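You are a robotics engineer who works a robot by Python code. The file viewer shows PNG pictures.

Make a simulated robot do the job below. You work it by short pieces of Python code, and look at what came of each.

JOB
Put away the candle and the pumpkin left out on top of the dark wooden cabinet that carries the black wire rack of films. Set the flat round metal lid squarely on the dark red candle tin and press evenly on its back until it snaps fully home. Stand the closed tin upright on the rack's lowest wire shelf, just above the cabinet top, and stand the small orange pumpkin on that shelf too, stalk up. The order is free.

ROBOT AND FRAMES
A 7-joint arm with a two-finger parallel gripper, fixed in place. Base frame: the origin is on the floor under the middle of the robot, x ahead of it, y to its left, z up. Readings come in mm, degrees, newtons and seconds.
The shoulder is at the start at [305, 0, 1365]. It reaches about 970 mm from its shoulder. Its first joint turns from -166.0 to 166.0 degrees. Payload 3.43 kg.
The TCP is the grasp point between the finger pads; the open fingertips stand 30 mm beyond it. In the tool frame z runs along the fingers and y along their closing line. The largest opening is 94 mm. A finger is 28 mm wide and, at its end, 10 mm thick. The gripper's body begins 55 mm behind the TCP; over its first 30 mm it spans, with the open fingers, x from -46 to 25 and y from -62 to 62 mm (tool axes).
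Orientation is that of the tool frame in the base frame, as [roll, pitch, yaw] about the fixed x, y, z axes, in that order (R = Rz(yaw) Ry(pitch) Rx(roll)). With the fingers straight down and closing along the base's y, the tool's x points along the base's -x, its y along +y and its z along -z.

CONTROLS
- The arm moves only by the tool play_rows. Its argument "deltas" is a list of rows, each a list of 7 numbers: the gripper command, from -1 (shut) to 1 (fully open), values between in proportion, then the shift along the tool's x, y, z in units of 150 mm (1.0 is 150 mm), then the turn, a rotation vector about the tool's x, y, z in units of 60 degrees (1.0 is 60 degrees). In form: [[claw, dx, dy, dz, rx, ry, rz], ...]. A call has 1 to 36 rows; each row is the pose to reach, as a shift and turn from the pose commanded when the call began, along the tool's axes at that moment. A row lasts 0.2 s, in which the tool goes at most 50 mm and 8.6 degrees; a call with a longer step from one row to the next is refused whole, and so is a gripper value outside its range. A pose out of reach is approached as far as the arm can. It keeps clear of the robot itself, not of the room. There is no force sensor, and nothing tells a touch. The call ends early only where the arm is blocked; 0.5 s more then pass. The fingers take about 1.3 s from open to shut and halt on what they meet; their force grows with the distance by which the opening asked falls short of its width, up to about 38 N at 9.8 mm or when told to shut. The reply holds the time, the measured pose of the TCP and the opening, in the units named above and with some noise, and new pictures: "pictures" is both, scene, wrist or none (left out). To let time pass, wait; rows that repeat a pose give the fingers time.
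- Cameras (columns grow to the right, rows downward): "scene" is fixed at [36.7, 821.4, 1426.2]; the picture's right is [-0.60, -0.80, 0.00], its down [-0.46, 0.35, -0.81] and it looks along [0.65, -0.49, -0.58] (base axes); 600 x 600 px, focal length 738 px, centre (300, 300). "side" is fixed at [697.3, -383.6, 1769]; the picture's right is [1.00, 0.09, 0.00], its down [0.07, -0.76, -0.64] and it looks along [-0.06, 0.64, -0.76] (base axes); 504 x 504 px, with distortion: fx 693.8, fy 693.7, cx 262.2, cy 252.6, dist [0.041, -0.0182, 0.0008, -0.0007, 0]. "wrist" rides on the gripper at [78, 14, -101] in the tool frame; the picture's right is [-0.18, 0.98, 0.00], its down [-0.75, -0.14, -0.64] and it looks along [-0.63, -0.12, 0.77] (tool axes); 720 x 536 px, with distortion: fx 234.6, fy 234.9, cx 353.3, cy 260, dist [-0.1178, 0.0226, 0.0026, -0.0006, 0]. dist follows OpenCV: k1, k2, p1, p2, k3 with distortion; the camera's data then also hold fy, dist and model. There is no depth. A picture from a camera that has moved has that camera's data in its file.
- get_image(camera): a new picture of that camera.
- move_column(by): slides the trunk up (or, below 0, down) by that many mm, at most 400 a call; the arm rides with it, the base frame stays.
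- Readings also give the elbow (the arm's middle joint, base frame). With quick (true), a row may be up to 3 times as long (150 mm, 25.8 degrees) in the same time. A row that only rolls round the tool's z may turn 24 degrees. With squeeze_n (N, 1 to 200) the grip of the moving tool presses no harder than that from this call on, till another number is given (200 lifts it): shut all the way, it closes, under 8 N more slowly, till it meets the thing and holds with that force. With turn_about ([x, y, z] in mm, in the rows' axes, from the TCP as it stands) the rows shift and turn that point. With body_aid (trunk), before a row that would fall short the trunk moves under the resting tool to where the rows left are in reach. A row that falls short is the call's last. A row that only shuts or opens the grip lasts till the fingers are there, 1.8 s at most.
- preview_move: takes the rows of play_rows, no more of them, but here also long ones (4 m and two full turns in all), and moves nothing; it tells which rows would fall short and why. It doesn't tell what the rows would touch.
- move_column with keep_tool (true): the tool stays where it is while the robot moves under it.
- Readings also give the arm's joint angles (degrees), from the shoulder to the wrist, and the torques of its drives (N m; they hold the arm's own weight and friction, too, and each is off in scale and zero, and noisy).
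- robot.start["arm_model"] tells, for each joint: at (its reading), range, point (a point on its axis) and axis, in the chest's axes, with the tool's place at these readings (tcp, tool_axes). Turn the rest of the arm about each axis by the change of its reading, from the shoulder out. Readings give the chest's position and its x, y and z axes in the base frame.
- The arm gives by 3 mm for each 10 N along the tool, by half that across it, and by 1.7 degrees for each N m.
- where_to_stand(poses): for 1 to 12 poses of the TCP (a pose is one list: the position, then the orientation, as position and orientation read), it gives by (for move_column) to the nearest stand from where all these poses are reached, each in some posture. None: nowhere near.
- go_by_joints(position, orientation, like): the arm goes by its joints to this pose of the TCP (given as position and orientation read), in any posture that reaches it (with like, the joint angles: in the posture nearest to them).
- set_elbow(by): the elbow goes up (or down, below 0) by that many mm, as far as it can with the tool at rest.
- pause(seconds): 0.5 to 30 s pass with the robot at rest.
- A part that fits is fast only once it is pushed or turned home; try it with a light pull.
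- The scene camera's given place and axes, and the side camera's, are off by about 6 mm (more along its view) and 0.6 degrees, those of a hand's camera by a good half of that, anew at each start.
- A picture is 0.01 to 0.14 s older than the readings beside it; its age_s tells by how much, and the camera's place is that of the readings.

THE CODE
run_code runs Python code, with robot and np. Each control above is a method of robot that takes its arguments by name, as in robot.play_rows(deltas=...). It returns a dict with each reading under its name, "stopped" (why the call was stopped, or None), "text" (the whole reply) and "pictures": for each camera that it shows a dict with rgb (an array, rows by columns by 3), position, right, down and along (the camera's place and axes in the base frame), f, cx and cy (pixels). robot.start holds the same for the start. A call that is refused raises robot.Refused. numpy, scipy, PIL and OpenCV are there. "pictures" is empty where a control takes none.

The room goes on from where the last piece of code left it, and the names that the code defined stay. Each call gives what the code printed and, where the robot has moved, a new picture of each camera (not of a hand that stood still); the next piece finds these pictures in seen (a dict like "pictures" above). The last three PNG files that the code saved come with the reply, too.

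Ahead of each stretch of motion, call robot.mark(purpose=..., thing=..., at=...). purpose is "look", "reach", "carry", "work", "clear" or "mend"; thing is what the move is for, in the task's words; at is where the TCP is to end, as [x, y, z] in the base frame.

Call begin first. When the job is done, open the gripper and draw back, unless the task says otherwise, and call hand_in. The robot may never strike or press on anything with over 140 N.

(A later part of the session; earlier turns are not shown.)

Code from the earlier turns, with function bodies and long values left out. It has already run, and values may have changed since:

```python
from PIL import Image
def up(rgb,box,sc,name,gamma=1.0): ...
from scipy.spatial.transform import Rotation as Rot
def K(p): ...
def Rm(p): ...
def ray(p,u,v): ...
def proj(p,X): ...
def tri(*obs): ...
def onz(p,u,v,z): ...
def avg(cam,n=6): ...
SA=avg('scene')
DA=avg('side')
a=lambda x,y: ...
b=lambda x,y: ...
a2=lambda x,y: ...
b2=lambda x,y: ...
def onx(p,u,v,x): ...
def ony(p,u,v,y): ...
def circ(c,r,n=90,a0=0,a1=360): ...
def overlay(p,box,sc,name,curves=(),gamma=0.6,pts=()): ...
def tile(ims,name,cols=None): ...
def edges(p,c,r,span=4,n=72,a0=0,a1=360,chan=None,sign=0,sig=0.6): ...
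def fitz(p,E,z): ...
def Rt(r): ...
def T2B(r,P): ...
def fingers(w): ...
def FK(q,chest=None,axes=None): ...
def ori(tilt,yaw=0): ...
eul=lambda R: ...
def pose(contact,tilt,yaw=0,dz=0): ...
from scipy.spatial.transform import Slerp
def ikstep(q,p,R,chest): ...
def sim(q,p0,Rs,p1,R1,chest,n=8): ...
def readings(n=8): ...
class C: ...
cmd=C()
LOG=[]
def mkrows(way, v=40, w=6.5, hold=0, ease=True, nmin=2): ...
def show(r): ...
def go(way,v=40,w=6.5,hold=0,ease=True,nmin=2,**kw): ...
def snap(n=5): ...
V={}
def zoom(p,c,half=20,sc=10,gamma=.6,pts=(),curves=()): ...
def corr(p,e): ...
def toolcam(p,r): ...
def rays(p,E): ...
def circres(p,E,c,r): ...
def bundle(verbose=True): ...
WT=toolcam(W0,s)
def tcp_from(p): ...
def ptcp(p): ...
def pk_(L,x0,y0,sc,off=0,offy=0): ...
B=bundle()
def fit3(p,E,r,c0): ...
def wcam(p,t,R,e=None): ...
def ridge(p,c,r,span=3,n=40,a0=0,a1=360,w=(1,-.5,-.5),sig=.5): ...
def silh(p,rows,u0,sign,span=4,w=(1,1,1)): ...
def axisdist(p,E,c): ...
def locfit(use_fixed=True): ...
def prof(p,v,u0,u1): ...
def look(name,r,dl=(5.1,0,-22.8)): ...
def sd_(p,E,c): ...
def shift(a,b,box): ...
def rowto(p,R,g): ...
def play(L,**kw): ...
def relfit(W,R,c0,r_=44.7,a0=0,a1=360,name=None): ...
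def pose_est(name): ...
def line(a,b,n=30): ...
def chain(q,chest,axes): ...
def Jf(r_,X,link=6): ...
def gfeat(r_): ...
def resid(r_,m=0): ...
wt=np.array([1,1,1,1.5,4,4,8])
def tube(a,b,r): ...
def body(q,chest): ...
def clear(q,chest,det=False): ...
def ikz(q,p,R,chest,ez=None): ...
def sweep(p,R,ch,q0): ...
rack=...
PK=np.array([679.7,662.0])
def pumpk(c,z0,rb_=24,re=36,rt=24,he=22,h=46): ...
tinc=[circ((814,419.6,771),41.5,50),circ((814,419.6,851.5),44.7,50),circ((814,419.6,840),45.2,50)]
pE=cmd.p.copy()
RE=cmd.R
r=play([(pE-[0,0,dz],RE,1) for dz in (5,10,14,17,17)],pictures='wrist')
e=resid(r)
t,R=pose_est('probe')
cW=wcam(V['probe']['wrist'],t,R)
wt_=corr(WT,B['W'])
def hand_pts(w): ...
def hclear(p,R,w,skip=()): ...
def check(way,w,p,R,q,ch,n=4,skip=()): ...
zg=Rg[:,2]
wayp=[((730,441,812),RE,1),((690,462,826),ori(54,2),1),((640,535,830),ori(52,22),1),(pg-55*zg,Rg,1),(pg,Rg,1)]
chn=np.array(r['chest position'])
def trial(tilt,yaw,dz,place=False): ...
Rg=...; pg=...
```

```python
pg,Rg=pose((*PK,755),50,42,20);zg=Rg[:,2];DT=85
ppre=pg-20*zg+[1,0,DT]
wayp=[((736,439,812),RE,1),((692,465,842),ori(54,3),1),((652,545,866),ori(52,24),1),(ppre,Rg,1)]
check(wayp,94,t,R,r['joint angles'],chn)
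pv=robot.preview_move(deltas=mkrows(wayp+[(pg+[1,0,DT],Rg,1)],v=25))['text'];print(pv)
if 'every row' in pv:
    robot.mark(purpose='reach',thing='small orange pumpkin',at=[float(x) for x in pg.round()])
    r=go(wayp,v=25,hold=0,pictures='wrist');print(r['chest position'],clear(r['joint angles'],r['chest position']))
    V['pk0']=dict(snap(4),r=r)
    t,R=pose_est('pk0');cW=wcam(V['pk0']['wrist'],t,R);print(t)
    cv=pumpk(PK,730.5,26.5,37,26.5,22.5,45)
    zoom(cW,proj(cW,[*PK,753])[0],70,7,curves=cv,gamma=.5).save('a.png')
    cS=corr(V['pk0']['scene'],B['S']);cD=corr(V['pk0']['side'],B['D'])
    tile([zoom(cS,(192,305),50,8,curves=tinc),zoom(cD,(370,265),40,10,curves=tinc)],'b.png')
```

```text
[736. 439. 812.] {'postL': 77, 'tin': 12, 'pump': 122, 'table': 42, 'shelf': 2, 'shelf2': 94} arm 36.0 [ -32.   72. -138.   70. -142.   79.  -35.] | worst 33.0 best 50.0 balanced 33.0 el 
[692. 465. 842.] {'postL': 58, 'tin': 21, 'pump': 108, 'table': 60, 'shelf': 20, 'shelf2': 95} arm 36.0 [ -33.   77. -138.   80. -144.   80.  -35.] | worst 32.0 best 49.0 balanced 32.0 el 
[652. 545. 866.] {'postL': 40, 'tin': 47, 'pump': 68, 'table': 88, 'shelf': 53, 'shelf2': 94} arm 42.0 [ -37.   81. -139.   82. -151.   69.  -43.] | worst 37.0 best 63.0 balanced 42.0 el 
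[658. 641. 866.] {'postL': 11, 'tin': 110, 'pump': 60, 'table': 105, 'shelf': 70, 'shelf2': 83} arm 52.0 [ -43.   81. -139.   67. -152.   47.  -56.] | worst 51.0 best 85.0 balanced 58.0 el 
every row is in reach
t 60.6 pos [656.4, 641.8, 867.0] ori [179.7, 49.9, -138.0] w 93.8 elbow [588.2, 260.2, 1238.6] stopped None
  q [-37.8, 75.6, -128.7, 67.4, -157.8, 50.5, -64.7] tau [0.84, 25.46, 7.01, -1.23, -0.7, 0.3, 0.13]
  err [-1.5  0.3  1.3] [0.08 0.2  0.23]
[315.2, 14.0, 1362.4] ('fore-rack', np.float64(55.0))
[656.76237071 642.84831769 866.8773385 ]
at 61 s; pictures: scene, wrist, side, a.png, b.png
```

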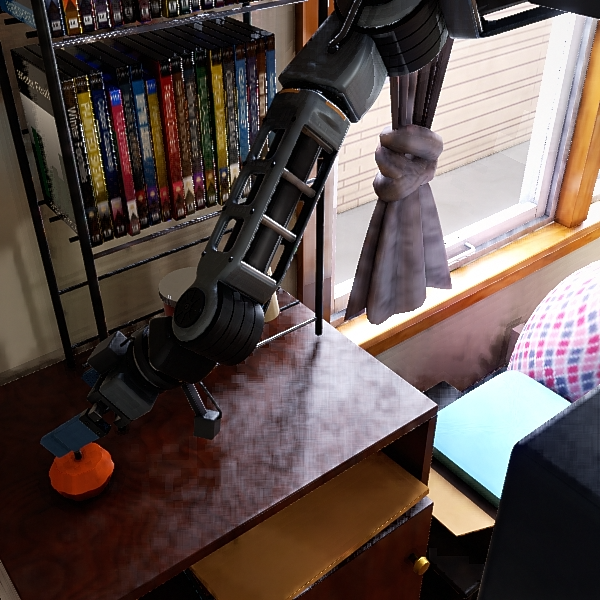

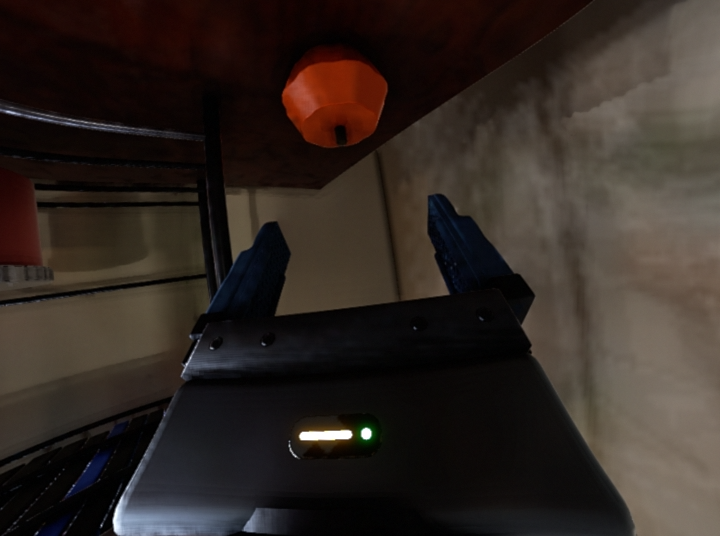

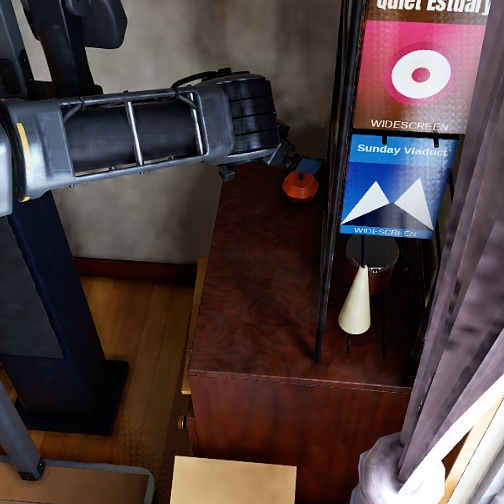

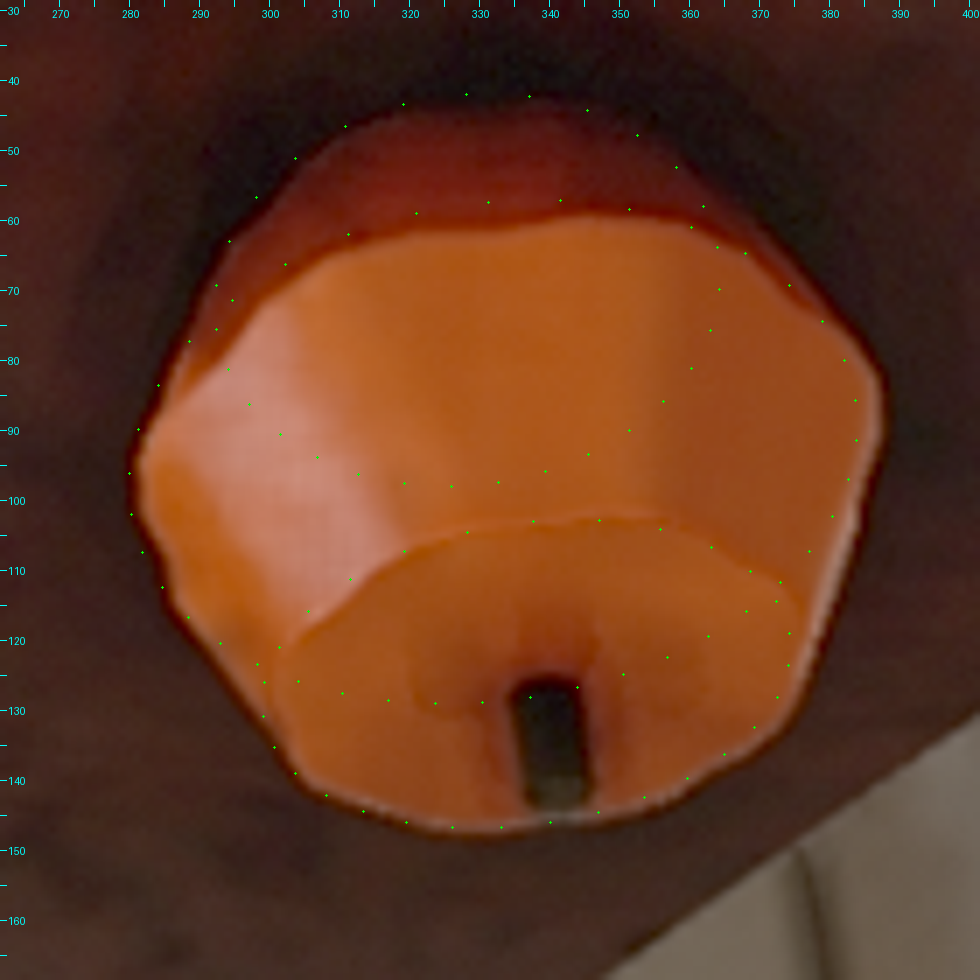

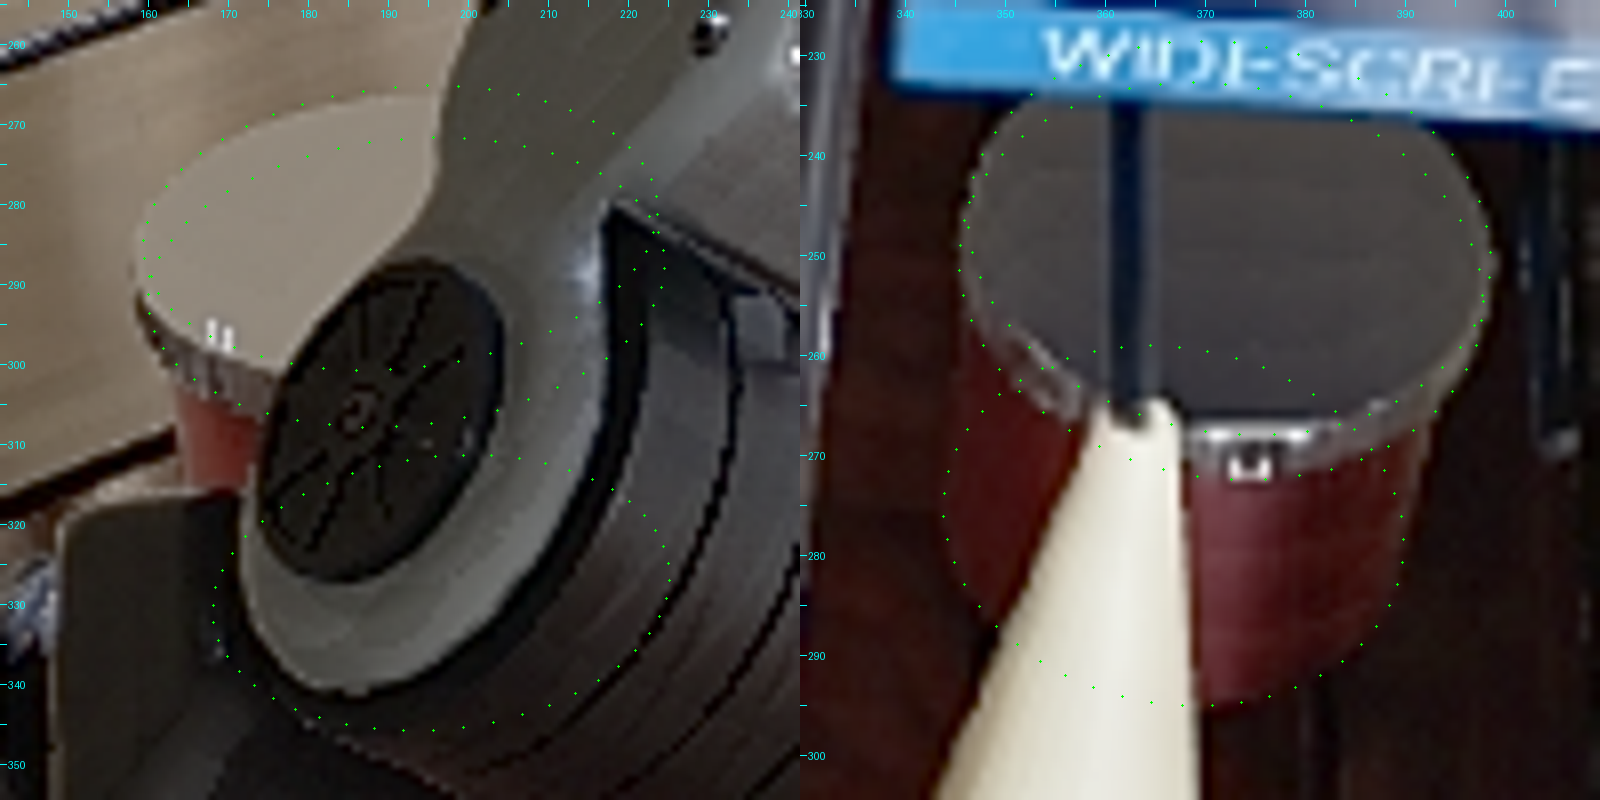

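```python
r=robot.move_column(by=-DT);cmd.p=cmd.p+[0,0,-DT];LOG.append(r);show(r);print(r['chest position'])
lat=Rg[:,1]
err=np.array(r['position'])-cmd.p
if np.linalg.norm(err)<4:
    pgc=pg+1.0*lat+[1.2,-0.5,-1]
    r=go([(pgc,Rg,1)],v=8,hold=1)
    if r['stopped'] is None and np.linalg.norm(np.array(r['position'])-pg)<4:
        r=go([(pgc,Rg,-1)],nmin=1,squeeze_n=15,pictures='wrist')
V['pk1']=dict(snap(4),r=r)
t,R=pose_est('pk1');cW=wcam(V['pk1']['wrist'],t,R);print(t,clear(r['joint angles'],r['chest position']))
zoom(cW,(350,225),100,5.5,curves=cv,gamma=.5).save('a.png')
zoom(corr(V['pk1']['scene'],B['S']),(95,470),65,7,curves=cv).save('b.png')
```

```text
t 62.3 pos [656.7, 641.4, 783.0] ori [179.8, 49.9, -138.1] w 93.8 elbow [591.1, 259.3, 1153.4] stopped None
  q [-37.6, 74.9, -127.8, 67.0, -158.3, 50.7, -65.6] tau [0.31, 25.86, 7.43, -1.39, -0.64, 0.25, -0.06]
  err [-1.2 -0.1  2.3] [0.03 0.16 0.05]
[315.4, 11.4, 1280.9]
t 63.8 pos [668.0, 652.4, 768.2] ori [179.7, 49.9, -138.2] w 93.8 elbow [580.4, 249.9, 1120.5] stopped None
  q [-37.1, 69.5, -120.7, 60.3, -161.0, 48.4, -72.8] tau [1.11, 25.41, 6.78, -0.34, -0.67, 0.19, 0.07]
  err [-0.8  0.4  1.3] [0.08 0.2  0.03]
t 65.9 pos [667.5, 652.6, 768.1] ori [-179.8, 50.1, -137.8] w 68.5 elbow [578.9, 252.6, 1123.5] stopped None
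  q [-37.3, 69.5, -120.8, 60.2, -161.1, 48.7, -72.8] tau [0.92, 26.03, 8.01, -0.44, -0.55, 0.11, -0.06]
  err [-1.3  0.6  1.2] [-0.03 -0.16  0.05]
[667.90826331 652.73432999 768.2736885 ] ('fore-rack', np.float64(62.0))
at 66 s; pictures: scene, wrist, side, a.png, b.png
```

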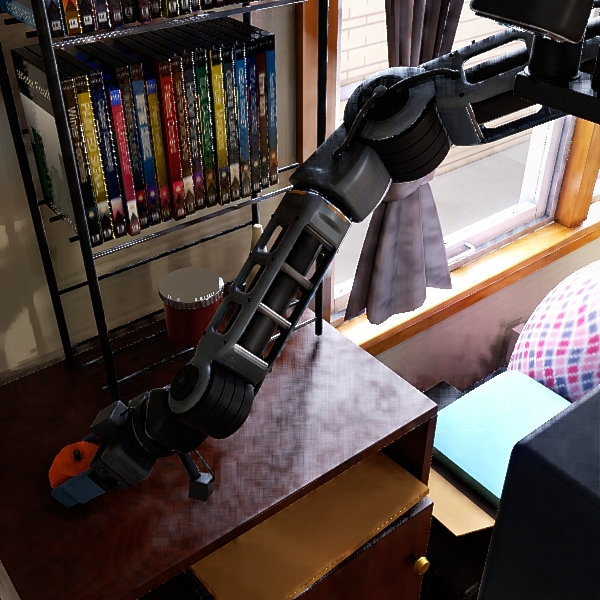

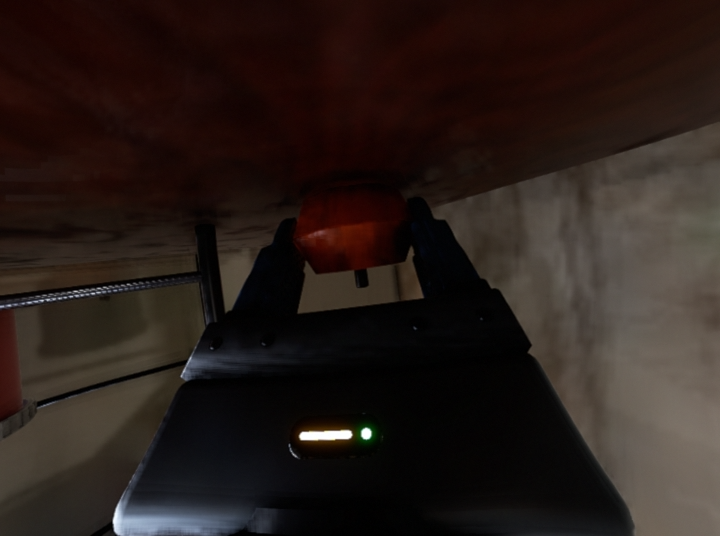

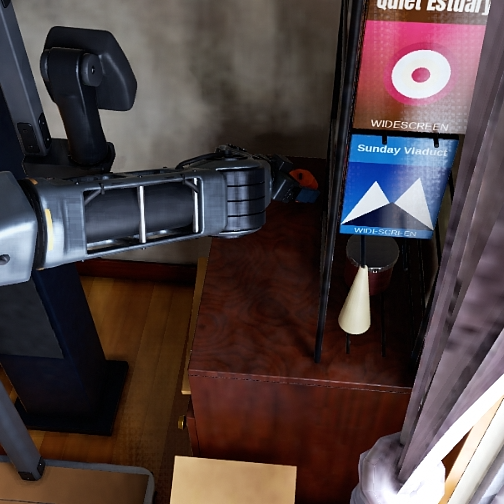

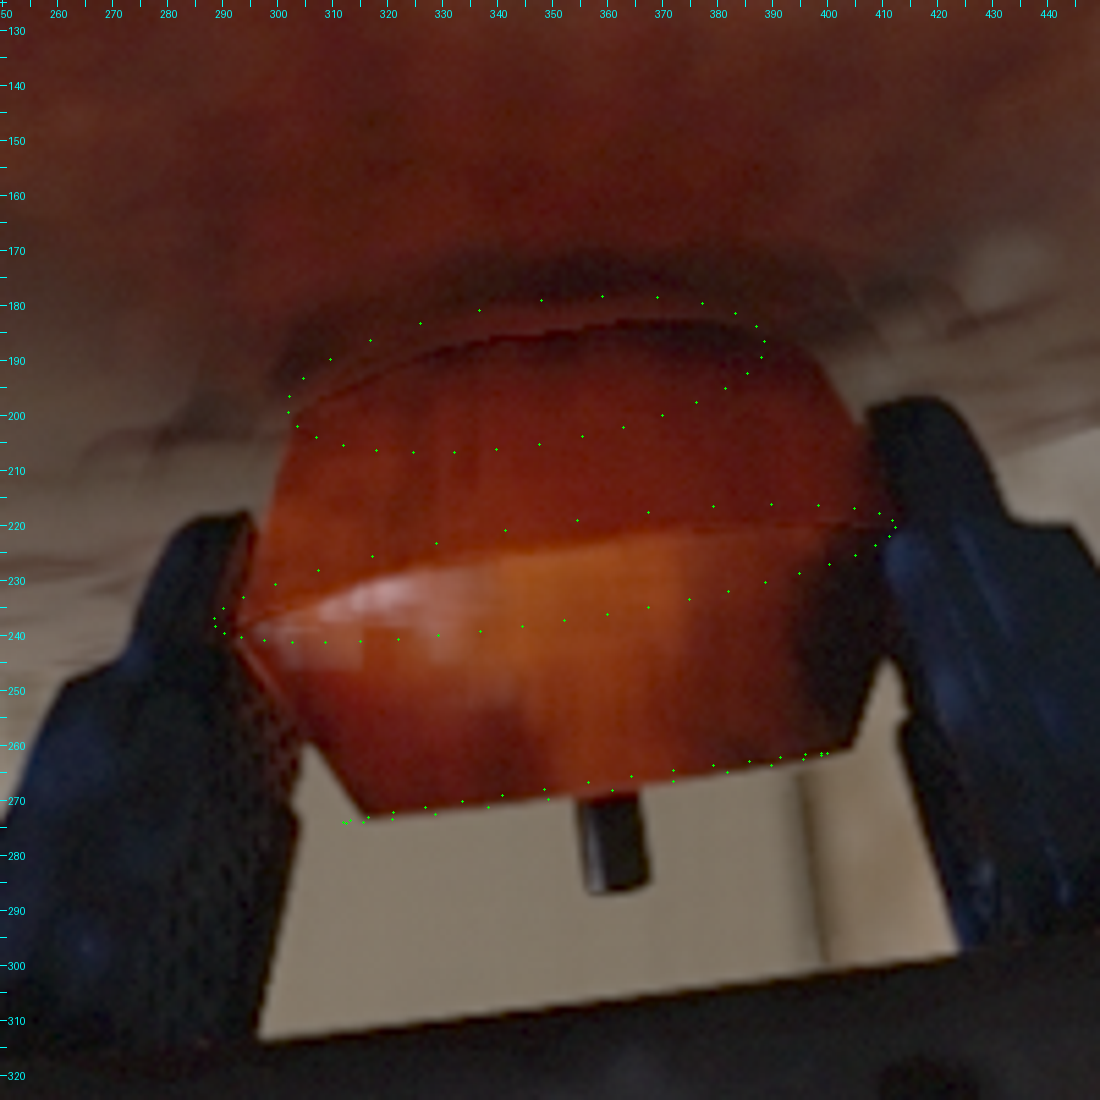

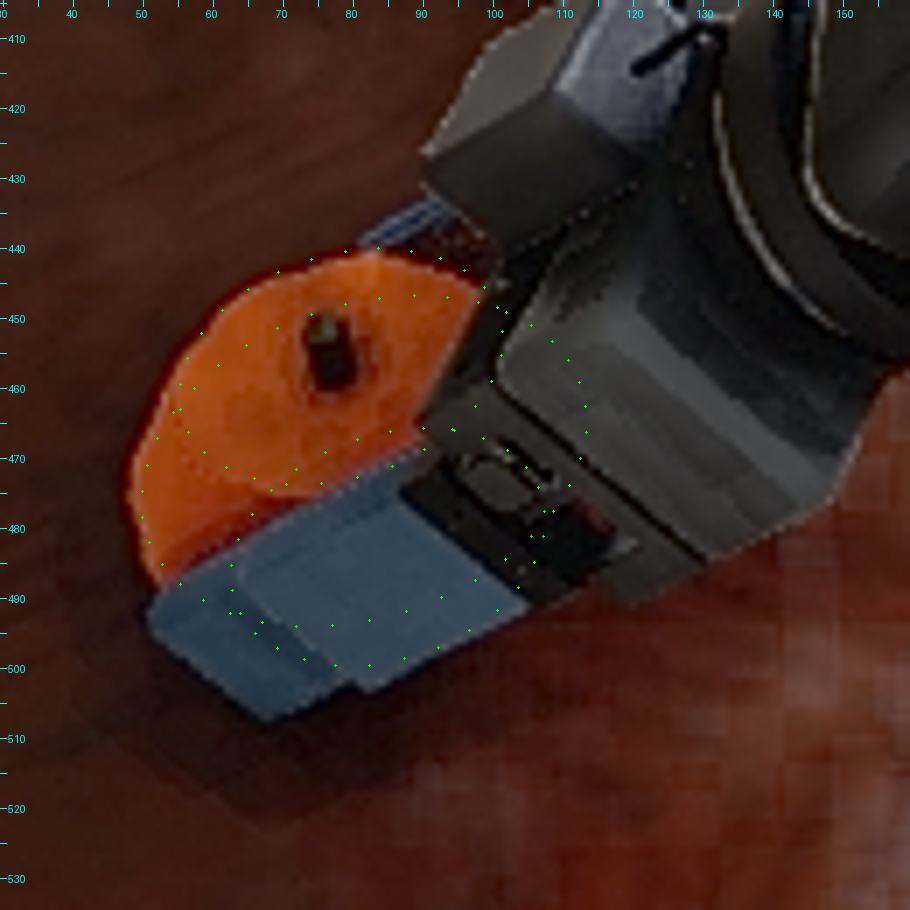

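```python
def hand_pts(w):
    P=[]
    for sg in(1,-1):
        for z in np.arange(-55,31,5.):
            th=10 if z>10 else 15;hw=14 if z>10 else 16
            for x in np.linspace(-hw,hw,5):
                for y in (w/2,w/2+th): P.append((x,sg*y,z))
    for z in np.arange(-115,-54,6.):
        hb=max(50,w/2+15) if z>-80 else 50
        for x in np.linspace(-25,25,6):
            for y in np.linspace(-hb,hb,13): P.append((x,y,z))
        for y in (-25,0,25): P.append((-46,y,z))
    for d in np.array(np.meshgrid([-16,16],[-16,16],[-28,2])).reshape(3,-1).T: P.append(WT['position']+Rm(WT).T@d)
    return np.array(P)
pb=Rg.T@(np.array([*PK,731.5])+lat*1-t);print(pb)
robot.mark(purpose='carry',thing='small orange pumpkin to the lowest wire shelf',at=[772,519,808])
r=robot.move_column(by=83);cmd.p=cmd.p+[0,0,83];LOG.append(r);show(r);print(r['chest position'])
Rp=ori(50,7);pput=np.array([787,521,771])-Rp@pb;print(pput,hclear(pput,Rp,78,('pump','table')))
hp=np.array([np.cos(np.radians(7)),np.sin(np.radians(7)),0])
wayq=[((645,595,848),ori(50,31),-1),((655,530,838),ori(50,15),-1),(pput-75*hp+[0,0,20],Rp,-1),(pput-20*hp+[0,0,14],Rp,-1),(pput+[0,0,8],Rp,-1)]
check(wayq+[(pput,Rp,-1)],70,np.array(r['position']),Rg,r['joint angles'],np.array(r['chest position']),skip=('pump','table'))
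print(robot.preview_move(deltas=mkrows(wayq+[(pput,Rp,-1)],v=22))['text'])
V['pk2']=dict(snap(4),r=r)
tile([zoom(V[n]['wrist'],(350,235),75,5,gamma=.5) for n in('pk1','pk2')],'a.png')
```

```text
[ 1.85523056e+01 -4.47719855e-03  3.50999265e+01]
t 67.5 pos [666.6, 651.0, 849.8] ori [-179.8, 50.1, -137.8] w 68.5 elbow [582.8, 250.6, 1201.2] stopped None
  q [-36.7, 69.6, -120.3, 61.4, -161.3, 49.4, -73.2] tau [1.53, 26.16, 7.99, 0.49, -0.64, 0.31, 0.03]
  err [-2.2 -1.  -0.1] [-0.03 -0.16  0.05]
[315.5, 13.5, 1360.4]
[772.14807415 519.18092363 807.7736885 ] {'postL': 12, 'tin': 9, 'shelf': 7, 'shelf2': 74}
[645. 595. 848.] {'postL': 25, 'tin': 146, 'shelf': 60, 'shelf2': 93} arm 52.0 [ -32.   68. -120.   73. -162.   66.  -65.] | worst 52.0 best 75.0 balanced 62.0 el 
[655. 530. 838.] {'postL': 42, 'tin': 94, 'shelf': 61, 'shelf2': 110} arm 48.0 [ -28.   66. -119.   78. -160.   79.  -57.] | worst 47.0 best 74.0 balanced 51.0 el 
[698. 510. 828.] {'postL': 23, 'tin': 51, 'shelf': 29, 'shelf2': 96} arm 42.0 [ -27.   64. -118.   72. -158.   79.  -56.] | worst 39.0 best 66.0 balanced 43.0 el 
[752. 517. 822.] {'postL': 16, 'tin': 19, 'shelf': 21, 'shelf2': 67} arm 35.0 [ -28.   65. -117.   63. -157.   71.  -60.] | worst 32.0 best 53.0 balanced 32.0 el 
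[772. 519. 816.] {'postL': 16, 'tin': 13, 'shelf': 15, 'shelf2': 66} arm 36.0 [ -28.   64. -117.   58. -157.   67.  -62.] | worst 34.0 best 46.0 balanced 34.0 el 
[772. 519. 808.] {'postL': 16, 'tin': 13, 'shelf': 7, 'shelf2': 68} arm 37.0 [ -29.   63. -117.   56. -157.   66.  -62.] | worst 38.0 best 46.0 balanced 38.0 el 
every row is in reach
at 67 s; pictures: scene, wrist, side, a.png
```

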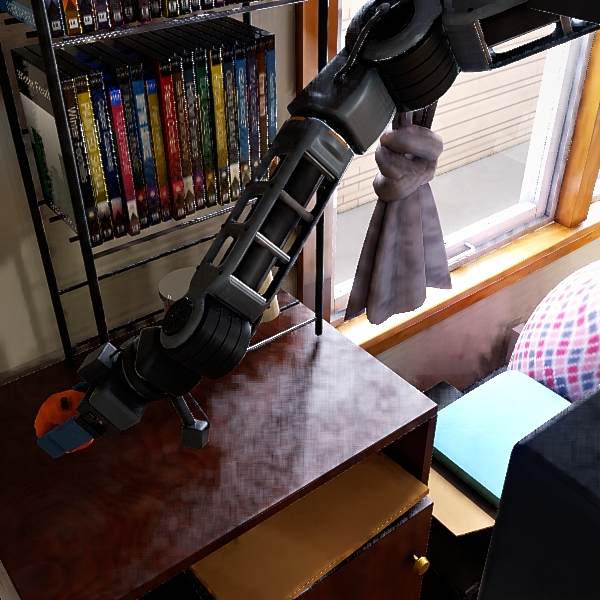

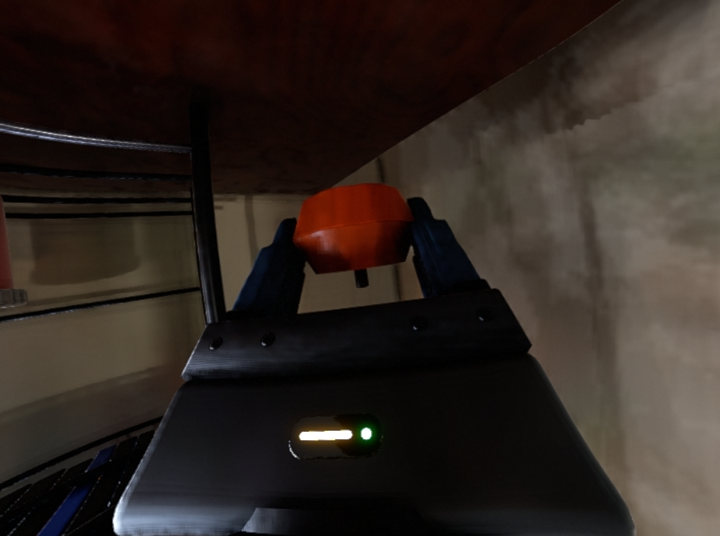

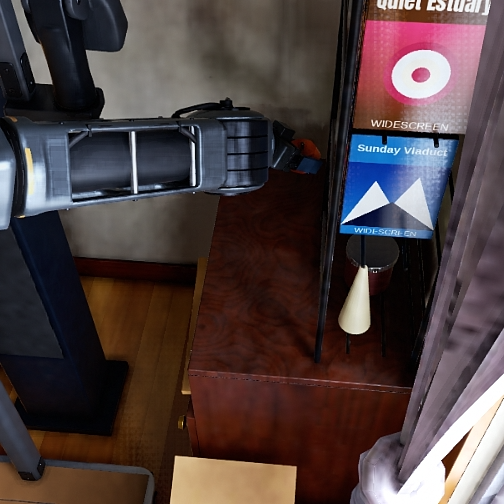

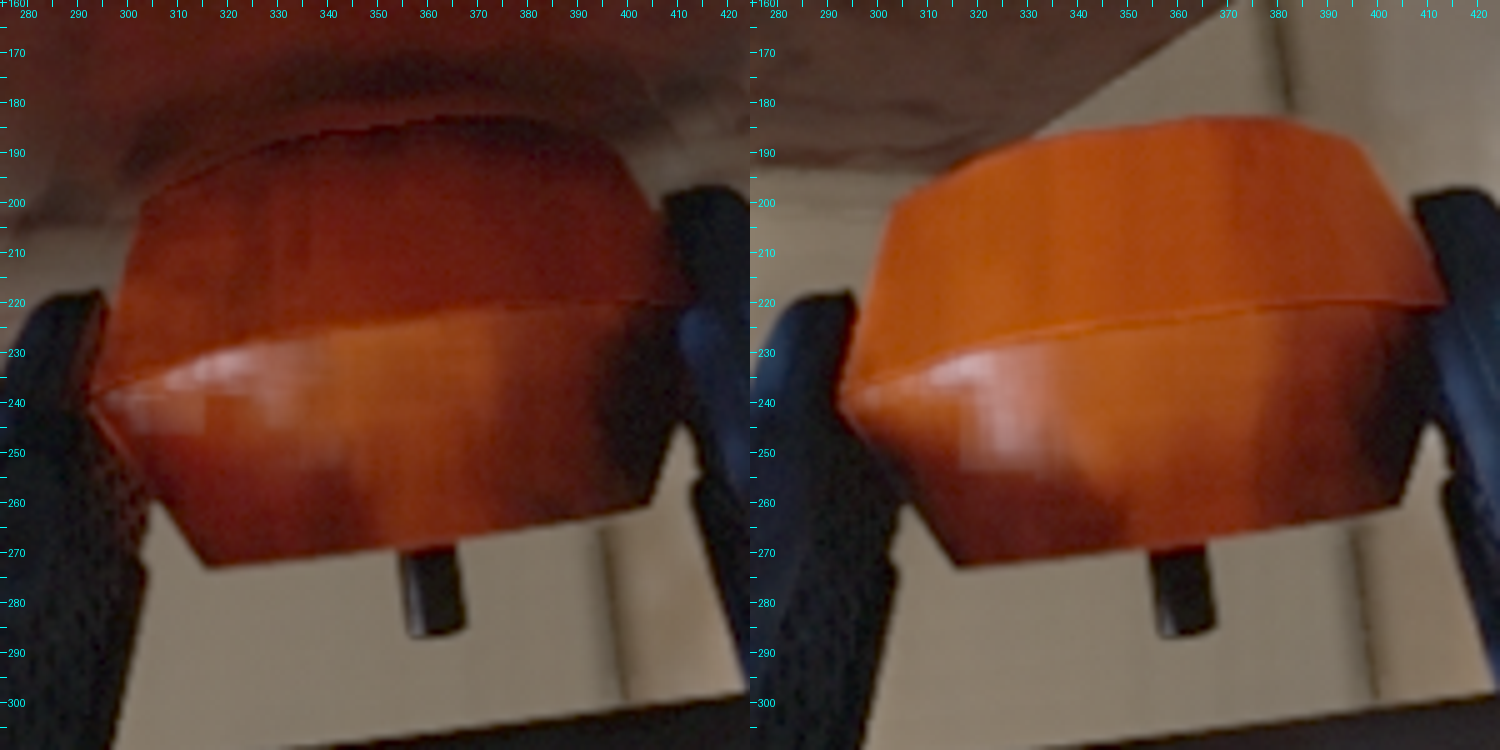

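```python
o=np.array([1.2,-0.3,-0.5])
wayq2=[(np.array(p)+o,R_,g) for p,R_,g in wayq]
r=go(wayq2,v=19,w=5,hold=0,pictures='wrist')
print(r['chest position'],clear(r['joint angles'],r['chest position']),resid(r,.1).round(1))
t,R=tcp_from(r['pictures']['wrist']);t=(t+r['position'])/2;print(t-pput,hclear(t,R,78,('pump','table')))
if r['stopped'] is None and np.linalg.norm(t-pput-[0,0,8])<3.5:
    r=go([(cmd.p-[0,0,t[2]-pput[2]+2],Rp,-1)],v=3.5,hold=1,pictures='wrist')
    e=resid(r,.1);print(e.round(1),'force',np.linalg.lstsq(-Jf(r,gfeat(r)[1]+[15,2,-13])*wt[:,None],e*wt,rcond=None)[0].round(1))
V['pk3']=dict(snap(5),r=r)
t,R=pose_est('pk3');cW=wcam(V['pk3']['wrist'],t,R);foot=t+R@pb;print(t,'foot',foot)
overlay(cW,(100,80,660,340),2.7,'a.png',rack+tinc+[circ((*foot[:2],771),27,40)],.5)
tile([zoom(V[n]['wrist'],(350,235),75,5,gamma=.5) for n in('pk2','pk3')],'b.png')
zoom(V['pk3']['scene'],(165,345),80,6).save('c.png')
```

```text
t 71.2 pos [772.3, 519.2, 816.1] ori [179.7, 50.0, -173.2] w 68.5 elbow [599.7, 210.5, 1178.3] stopped None
  q [-30.1, 66.0, -121.1, 57.2, -153.9, 66.0, -58.6] tau [-0.19, 25.42, 6.91, -0.81, -0.66, 0.54, -0.06]
  err [-1.   0.3  0.8] [0.19 0.02 0.03]
[315.4, 12.2, 1360.9] ('fore-rack', np.float64(36.0)) [-0.9 -0.7 -0.2 -0.4  0.1  0.  -0.1]
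[-0.08993731 -0.05039352  8.55221773] {'postL': 12, 'tin': 9, 'shelf': 15, 'shelf2': 66}
t 72.7 pos [771.1, 518.9, 808.6] ori [179.9, 50.3, -173.0] w 68.5 elbow [592.8, 213.7, 1174.4] stopped None
  q [-31.0, 65.1, -121.2, 55.0, -154.1, 65.0, -58.6] tau [0.62, 23.01, 5.47, -0.5, -0.14, 0.24, 0.11]
  err [-2.2  0.   3.9] [ 0.1  -0.29  0.08]
[-0.1 -3.2 -1.4  0.   0.6 -0.3  0.1] force [-0.5  0.3  4.9]
[771.86967869 519.68270242 808.42583793] foot [786.85945785 521.52293281 771.70917987]
at 73 s; pictures: scene, wrist, side, a.png, b.png, c.png
```

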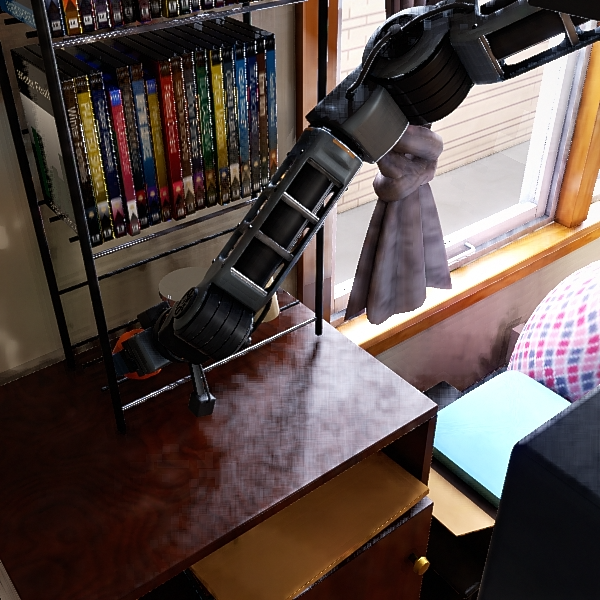

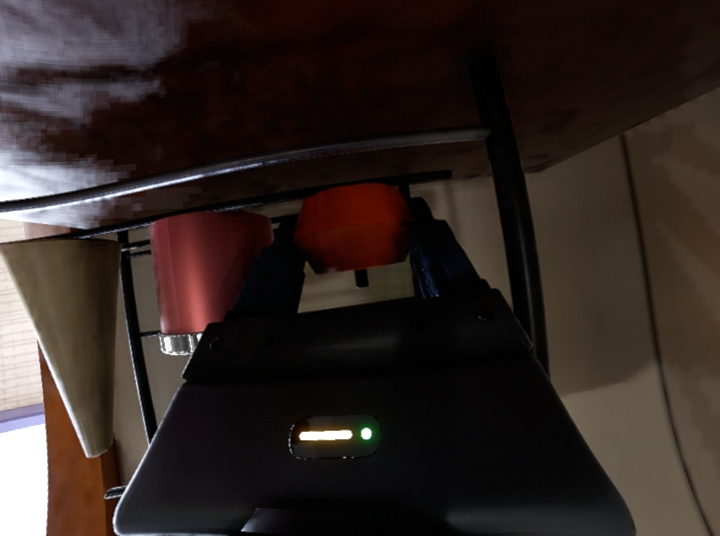

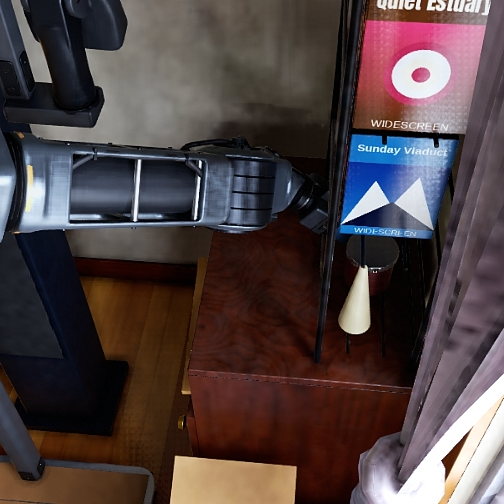

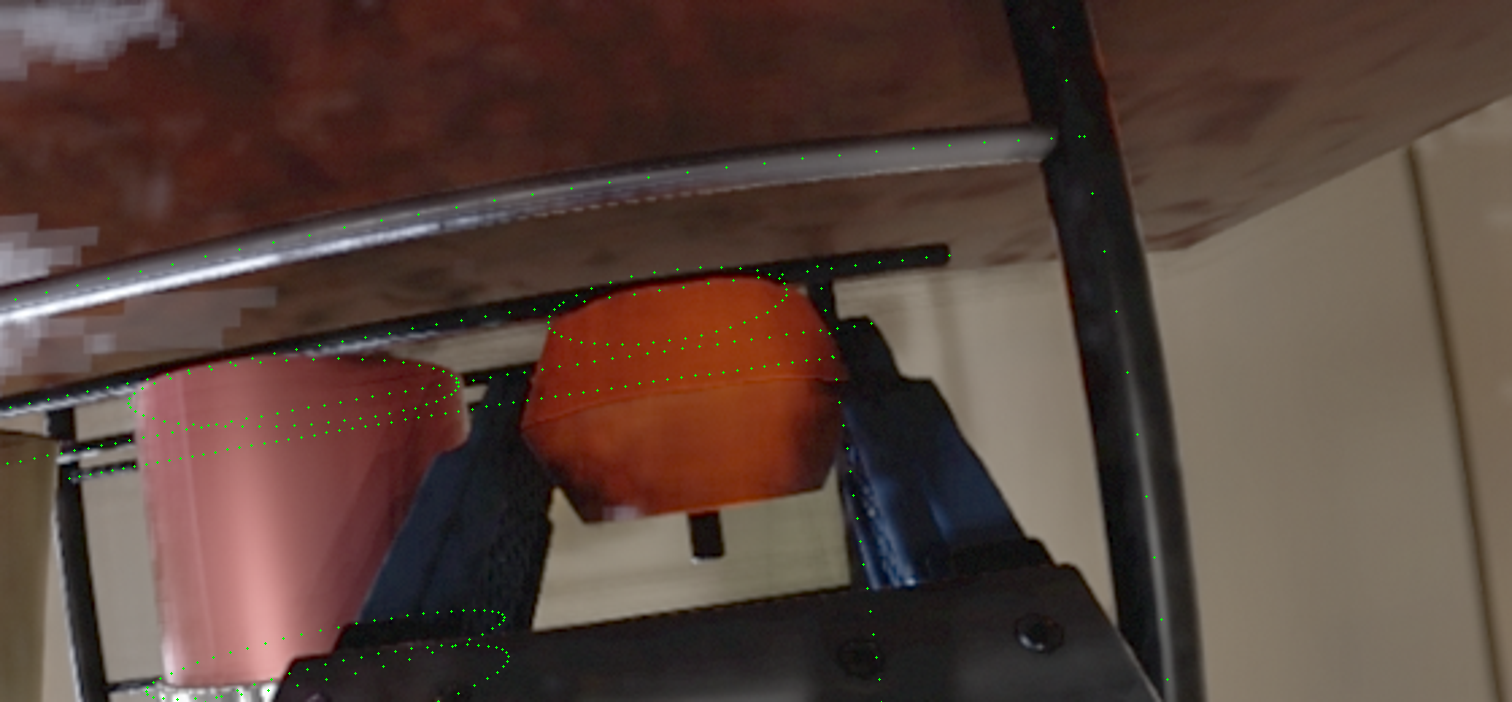

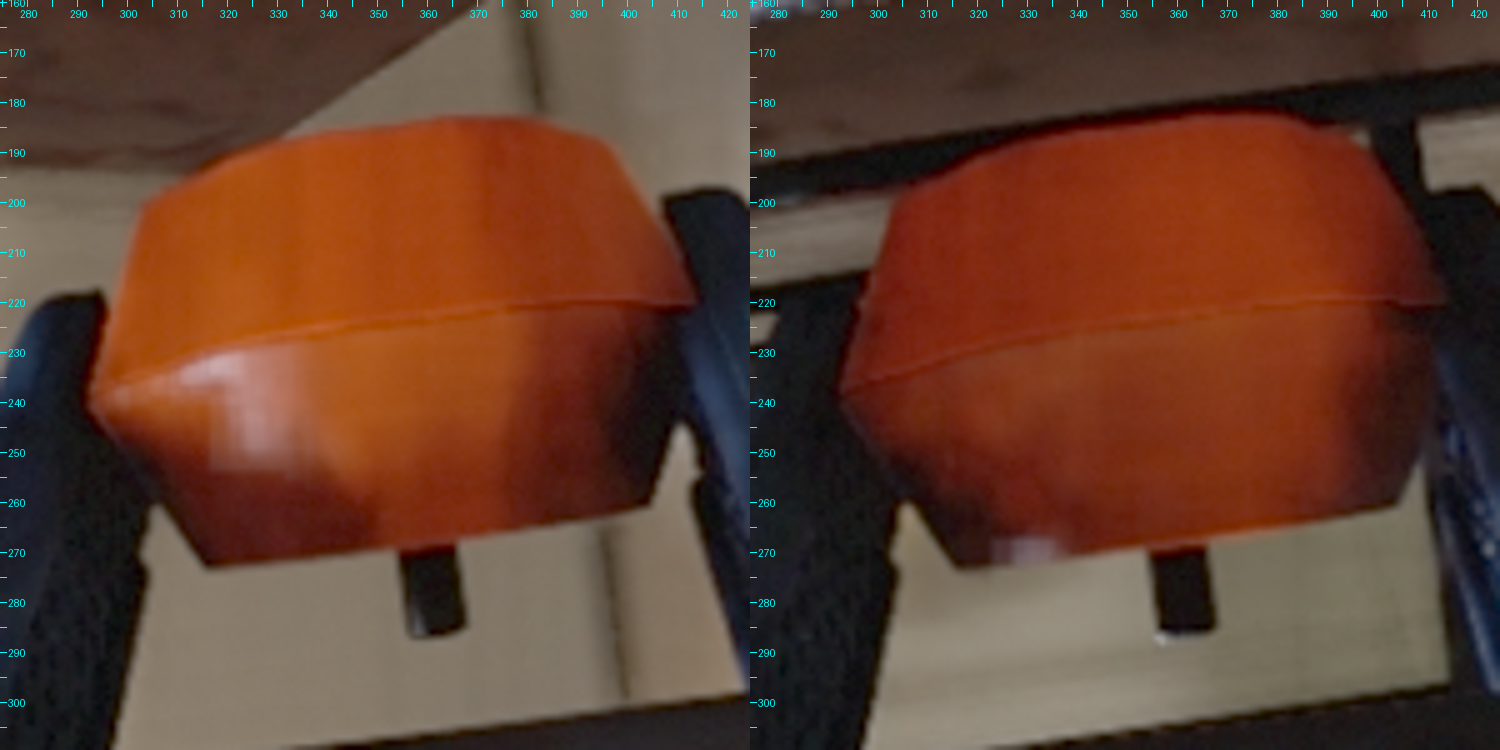

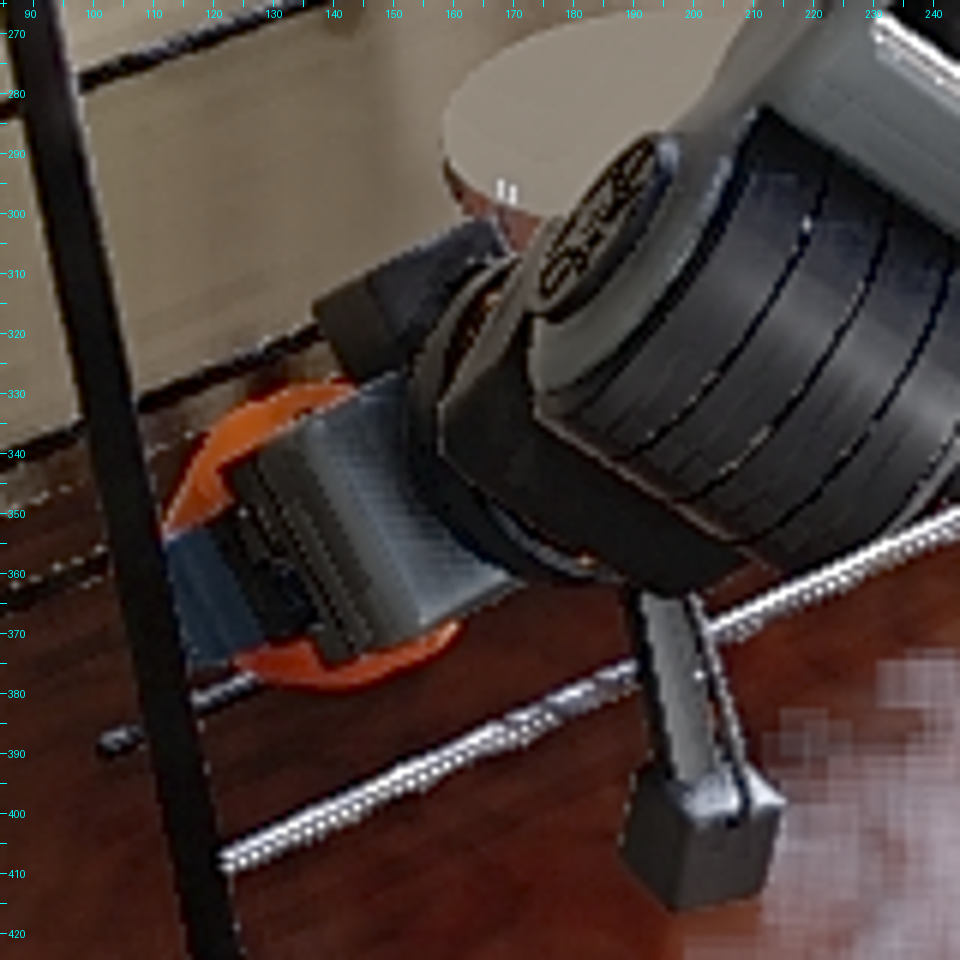

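```python
pF=cmd.p+[0,0,2.5];g82=2*82/94-1
steps=[(4,2,g82),(13,6,g82),(27,12,g82),(45,19,g82),(66,26,g82),(88,32,.9),(110,38,1),(126,42,1),(133,44,1)]
wayr=[(pF-d*hp+[0,0,z],Rp,g) for d,z,g in steps]
check(wayr[2::2],82,t,Rp,r['joint angles'],np.array(r['chest position']),skip=('pump','table'))
L=[(pF,Rp,-1),(pF,Rp,g82)]+wayr
pv=robot.preview_move(deltas=[rowto(*x) for x in L])['text'];print(pv)
if 'every row' in pv:
    robot.mark(purpose='clear',thing='small orange pumpkin',at=[float(x) for x in wayr[-1][0].round()])
    r=play(L,pictures='wrist');print(clear(r['joint angles'],r['chest position']))
V['end']=dict(snap(6),r=r)
t,R=pose_est('end');cW=wcam(V['end']['wrist'],t,R)
cvp=pumpk(foot[:2],771,26.5,37,26.5,22.5,45)
overlay(cW,(180,110,520,320),4.2,'a.png',cvp+tinc,.45)
cS=corr(V['end']['scene'],B['S']);cD=corr(V['end']['side'],B['D'])
tile([zoom(cS,(170,325),80,5,curves=cvp+tinc),zoom(cD,(365,265),50,8,curves=tinc)],'b.png')
d=np.abs(V['end']['scene']['rgb']-SA['rgb']).mean(2)
tile([Image.fromarray(np.clip(SA['rgb'],0,255).astype(np.uint8)),Image.fromarray(np.clip(V['end']['scene']['rgb'],0,255).astype(np.uint8))],'c.png')
print('cone',shift(DA['rgb'],V['end']['side']['rgb'],(336,300,372,338)),'films',shift(SA['rgb'],V['end']['scene']['rgb'],(80,70,200,200)),'post',shift(DA['rgb'],V['end']['side']['rgb'],(315,345,326,368)))
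```

```text
[747. 516. 819.] {'postL': 9, 'tin': 9, 'shelf': 10, 'shelf2': 71} arm 35.0 [ -29.   66. -122.   63. -154.   70.  -57.] | worst 35.0 best 46.0 balanced 37.0 el 
[708. 511. 833.] {'postL': 10, 'tin': 19, 'shelf': 22, 'shelf2': 75} arm 35.0 [ -28.   68. -122.   71. -154.   77.  -54.] | worst 36.0 best 60.0 balanced 37.0 el 
[664. 505. 845.] {'postL': 19, 'tin': 47, 'shelf': 37, 'shelf2': 90} arm 37.0 [ -29.   68. -122.   79. -155.   84.  -51.] | worst 42.0 best 69.0 balanced 43.0 el 
[641. 503. 851.] {'postL': 50, 'tin': 78, 'shelf': 68, 'shelf2': 108} arm 43.0 [ -29.   68. -121.   82. -154.   87.  -50.] | worst 47.0 best 75.0 balanced 48.0 el 
every row is in reach
t 75.9 pos [639.6, 503.1, 851.6] ori [180.0, 50.0, -172.9] w 93.9 elbow [607.8, 207.8, 1191.2] stopped None
  q [-29.2, 67.9, -121.3, 81.9, -155.1, 87.0, -49.2] tau [0.47, 21.88, 8.22, 1.67, -0.73, 0.6, 0.11]
  err [-1.7  0.4  0.4] [0.  0.  0.1]
('fore-rack', np.float64(49.0))
cone (array([-0.07, -0.  ]), 0.998) films (array([0.01, 0.02]), 0.898) post (array([ 0.08, -0.  ]), 0.975)
at 76 s; pictures: scene, wrist, side, a.png, b.png, c.png
```

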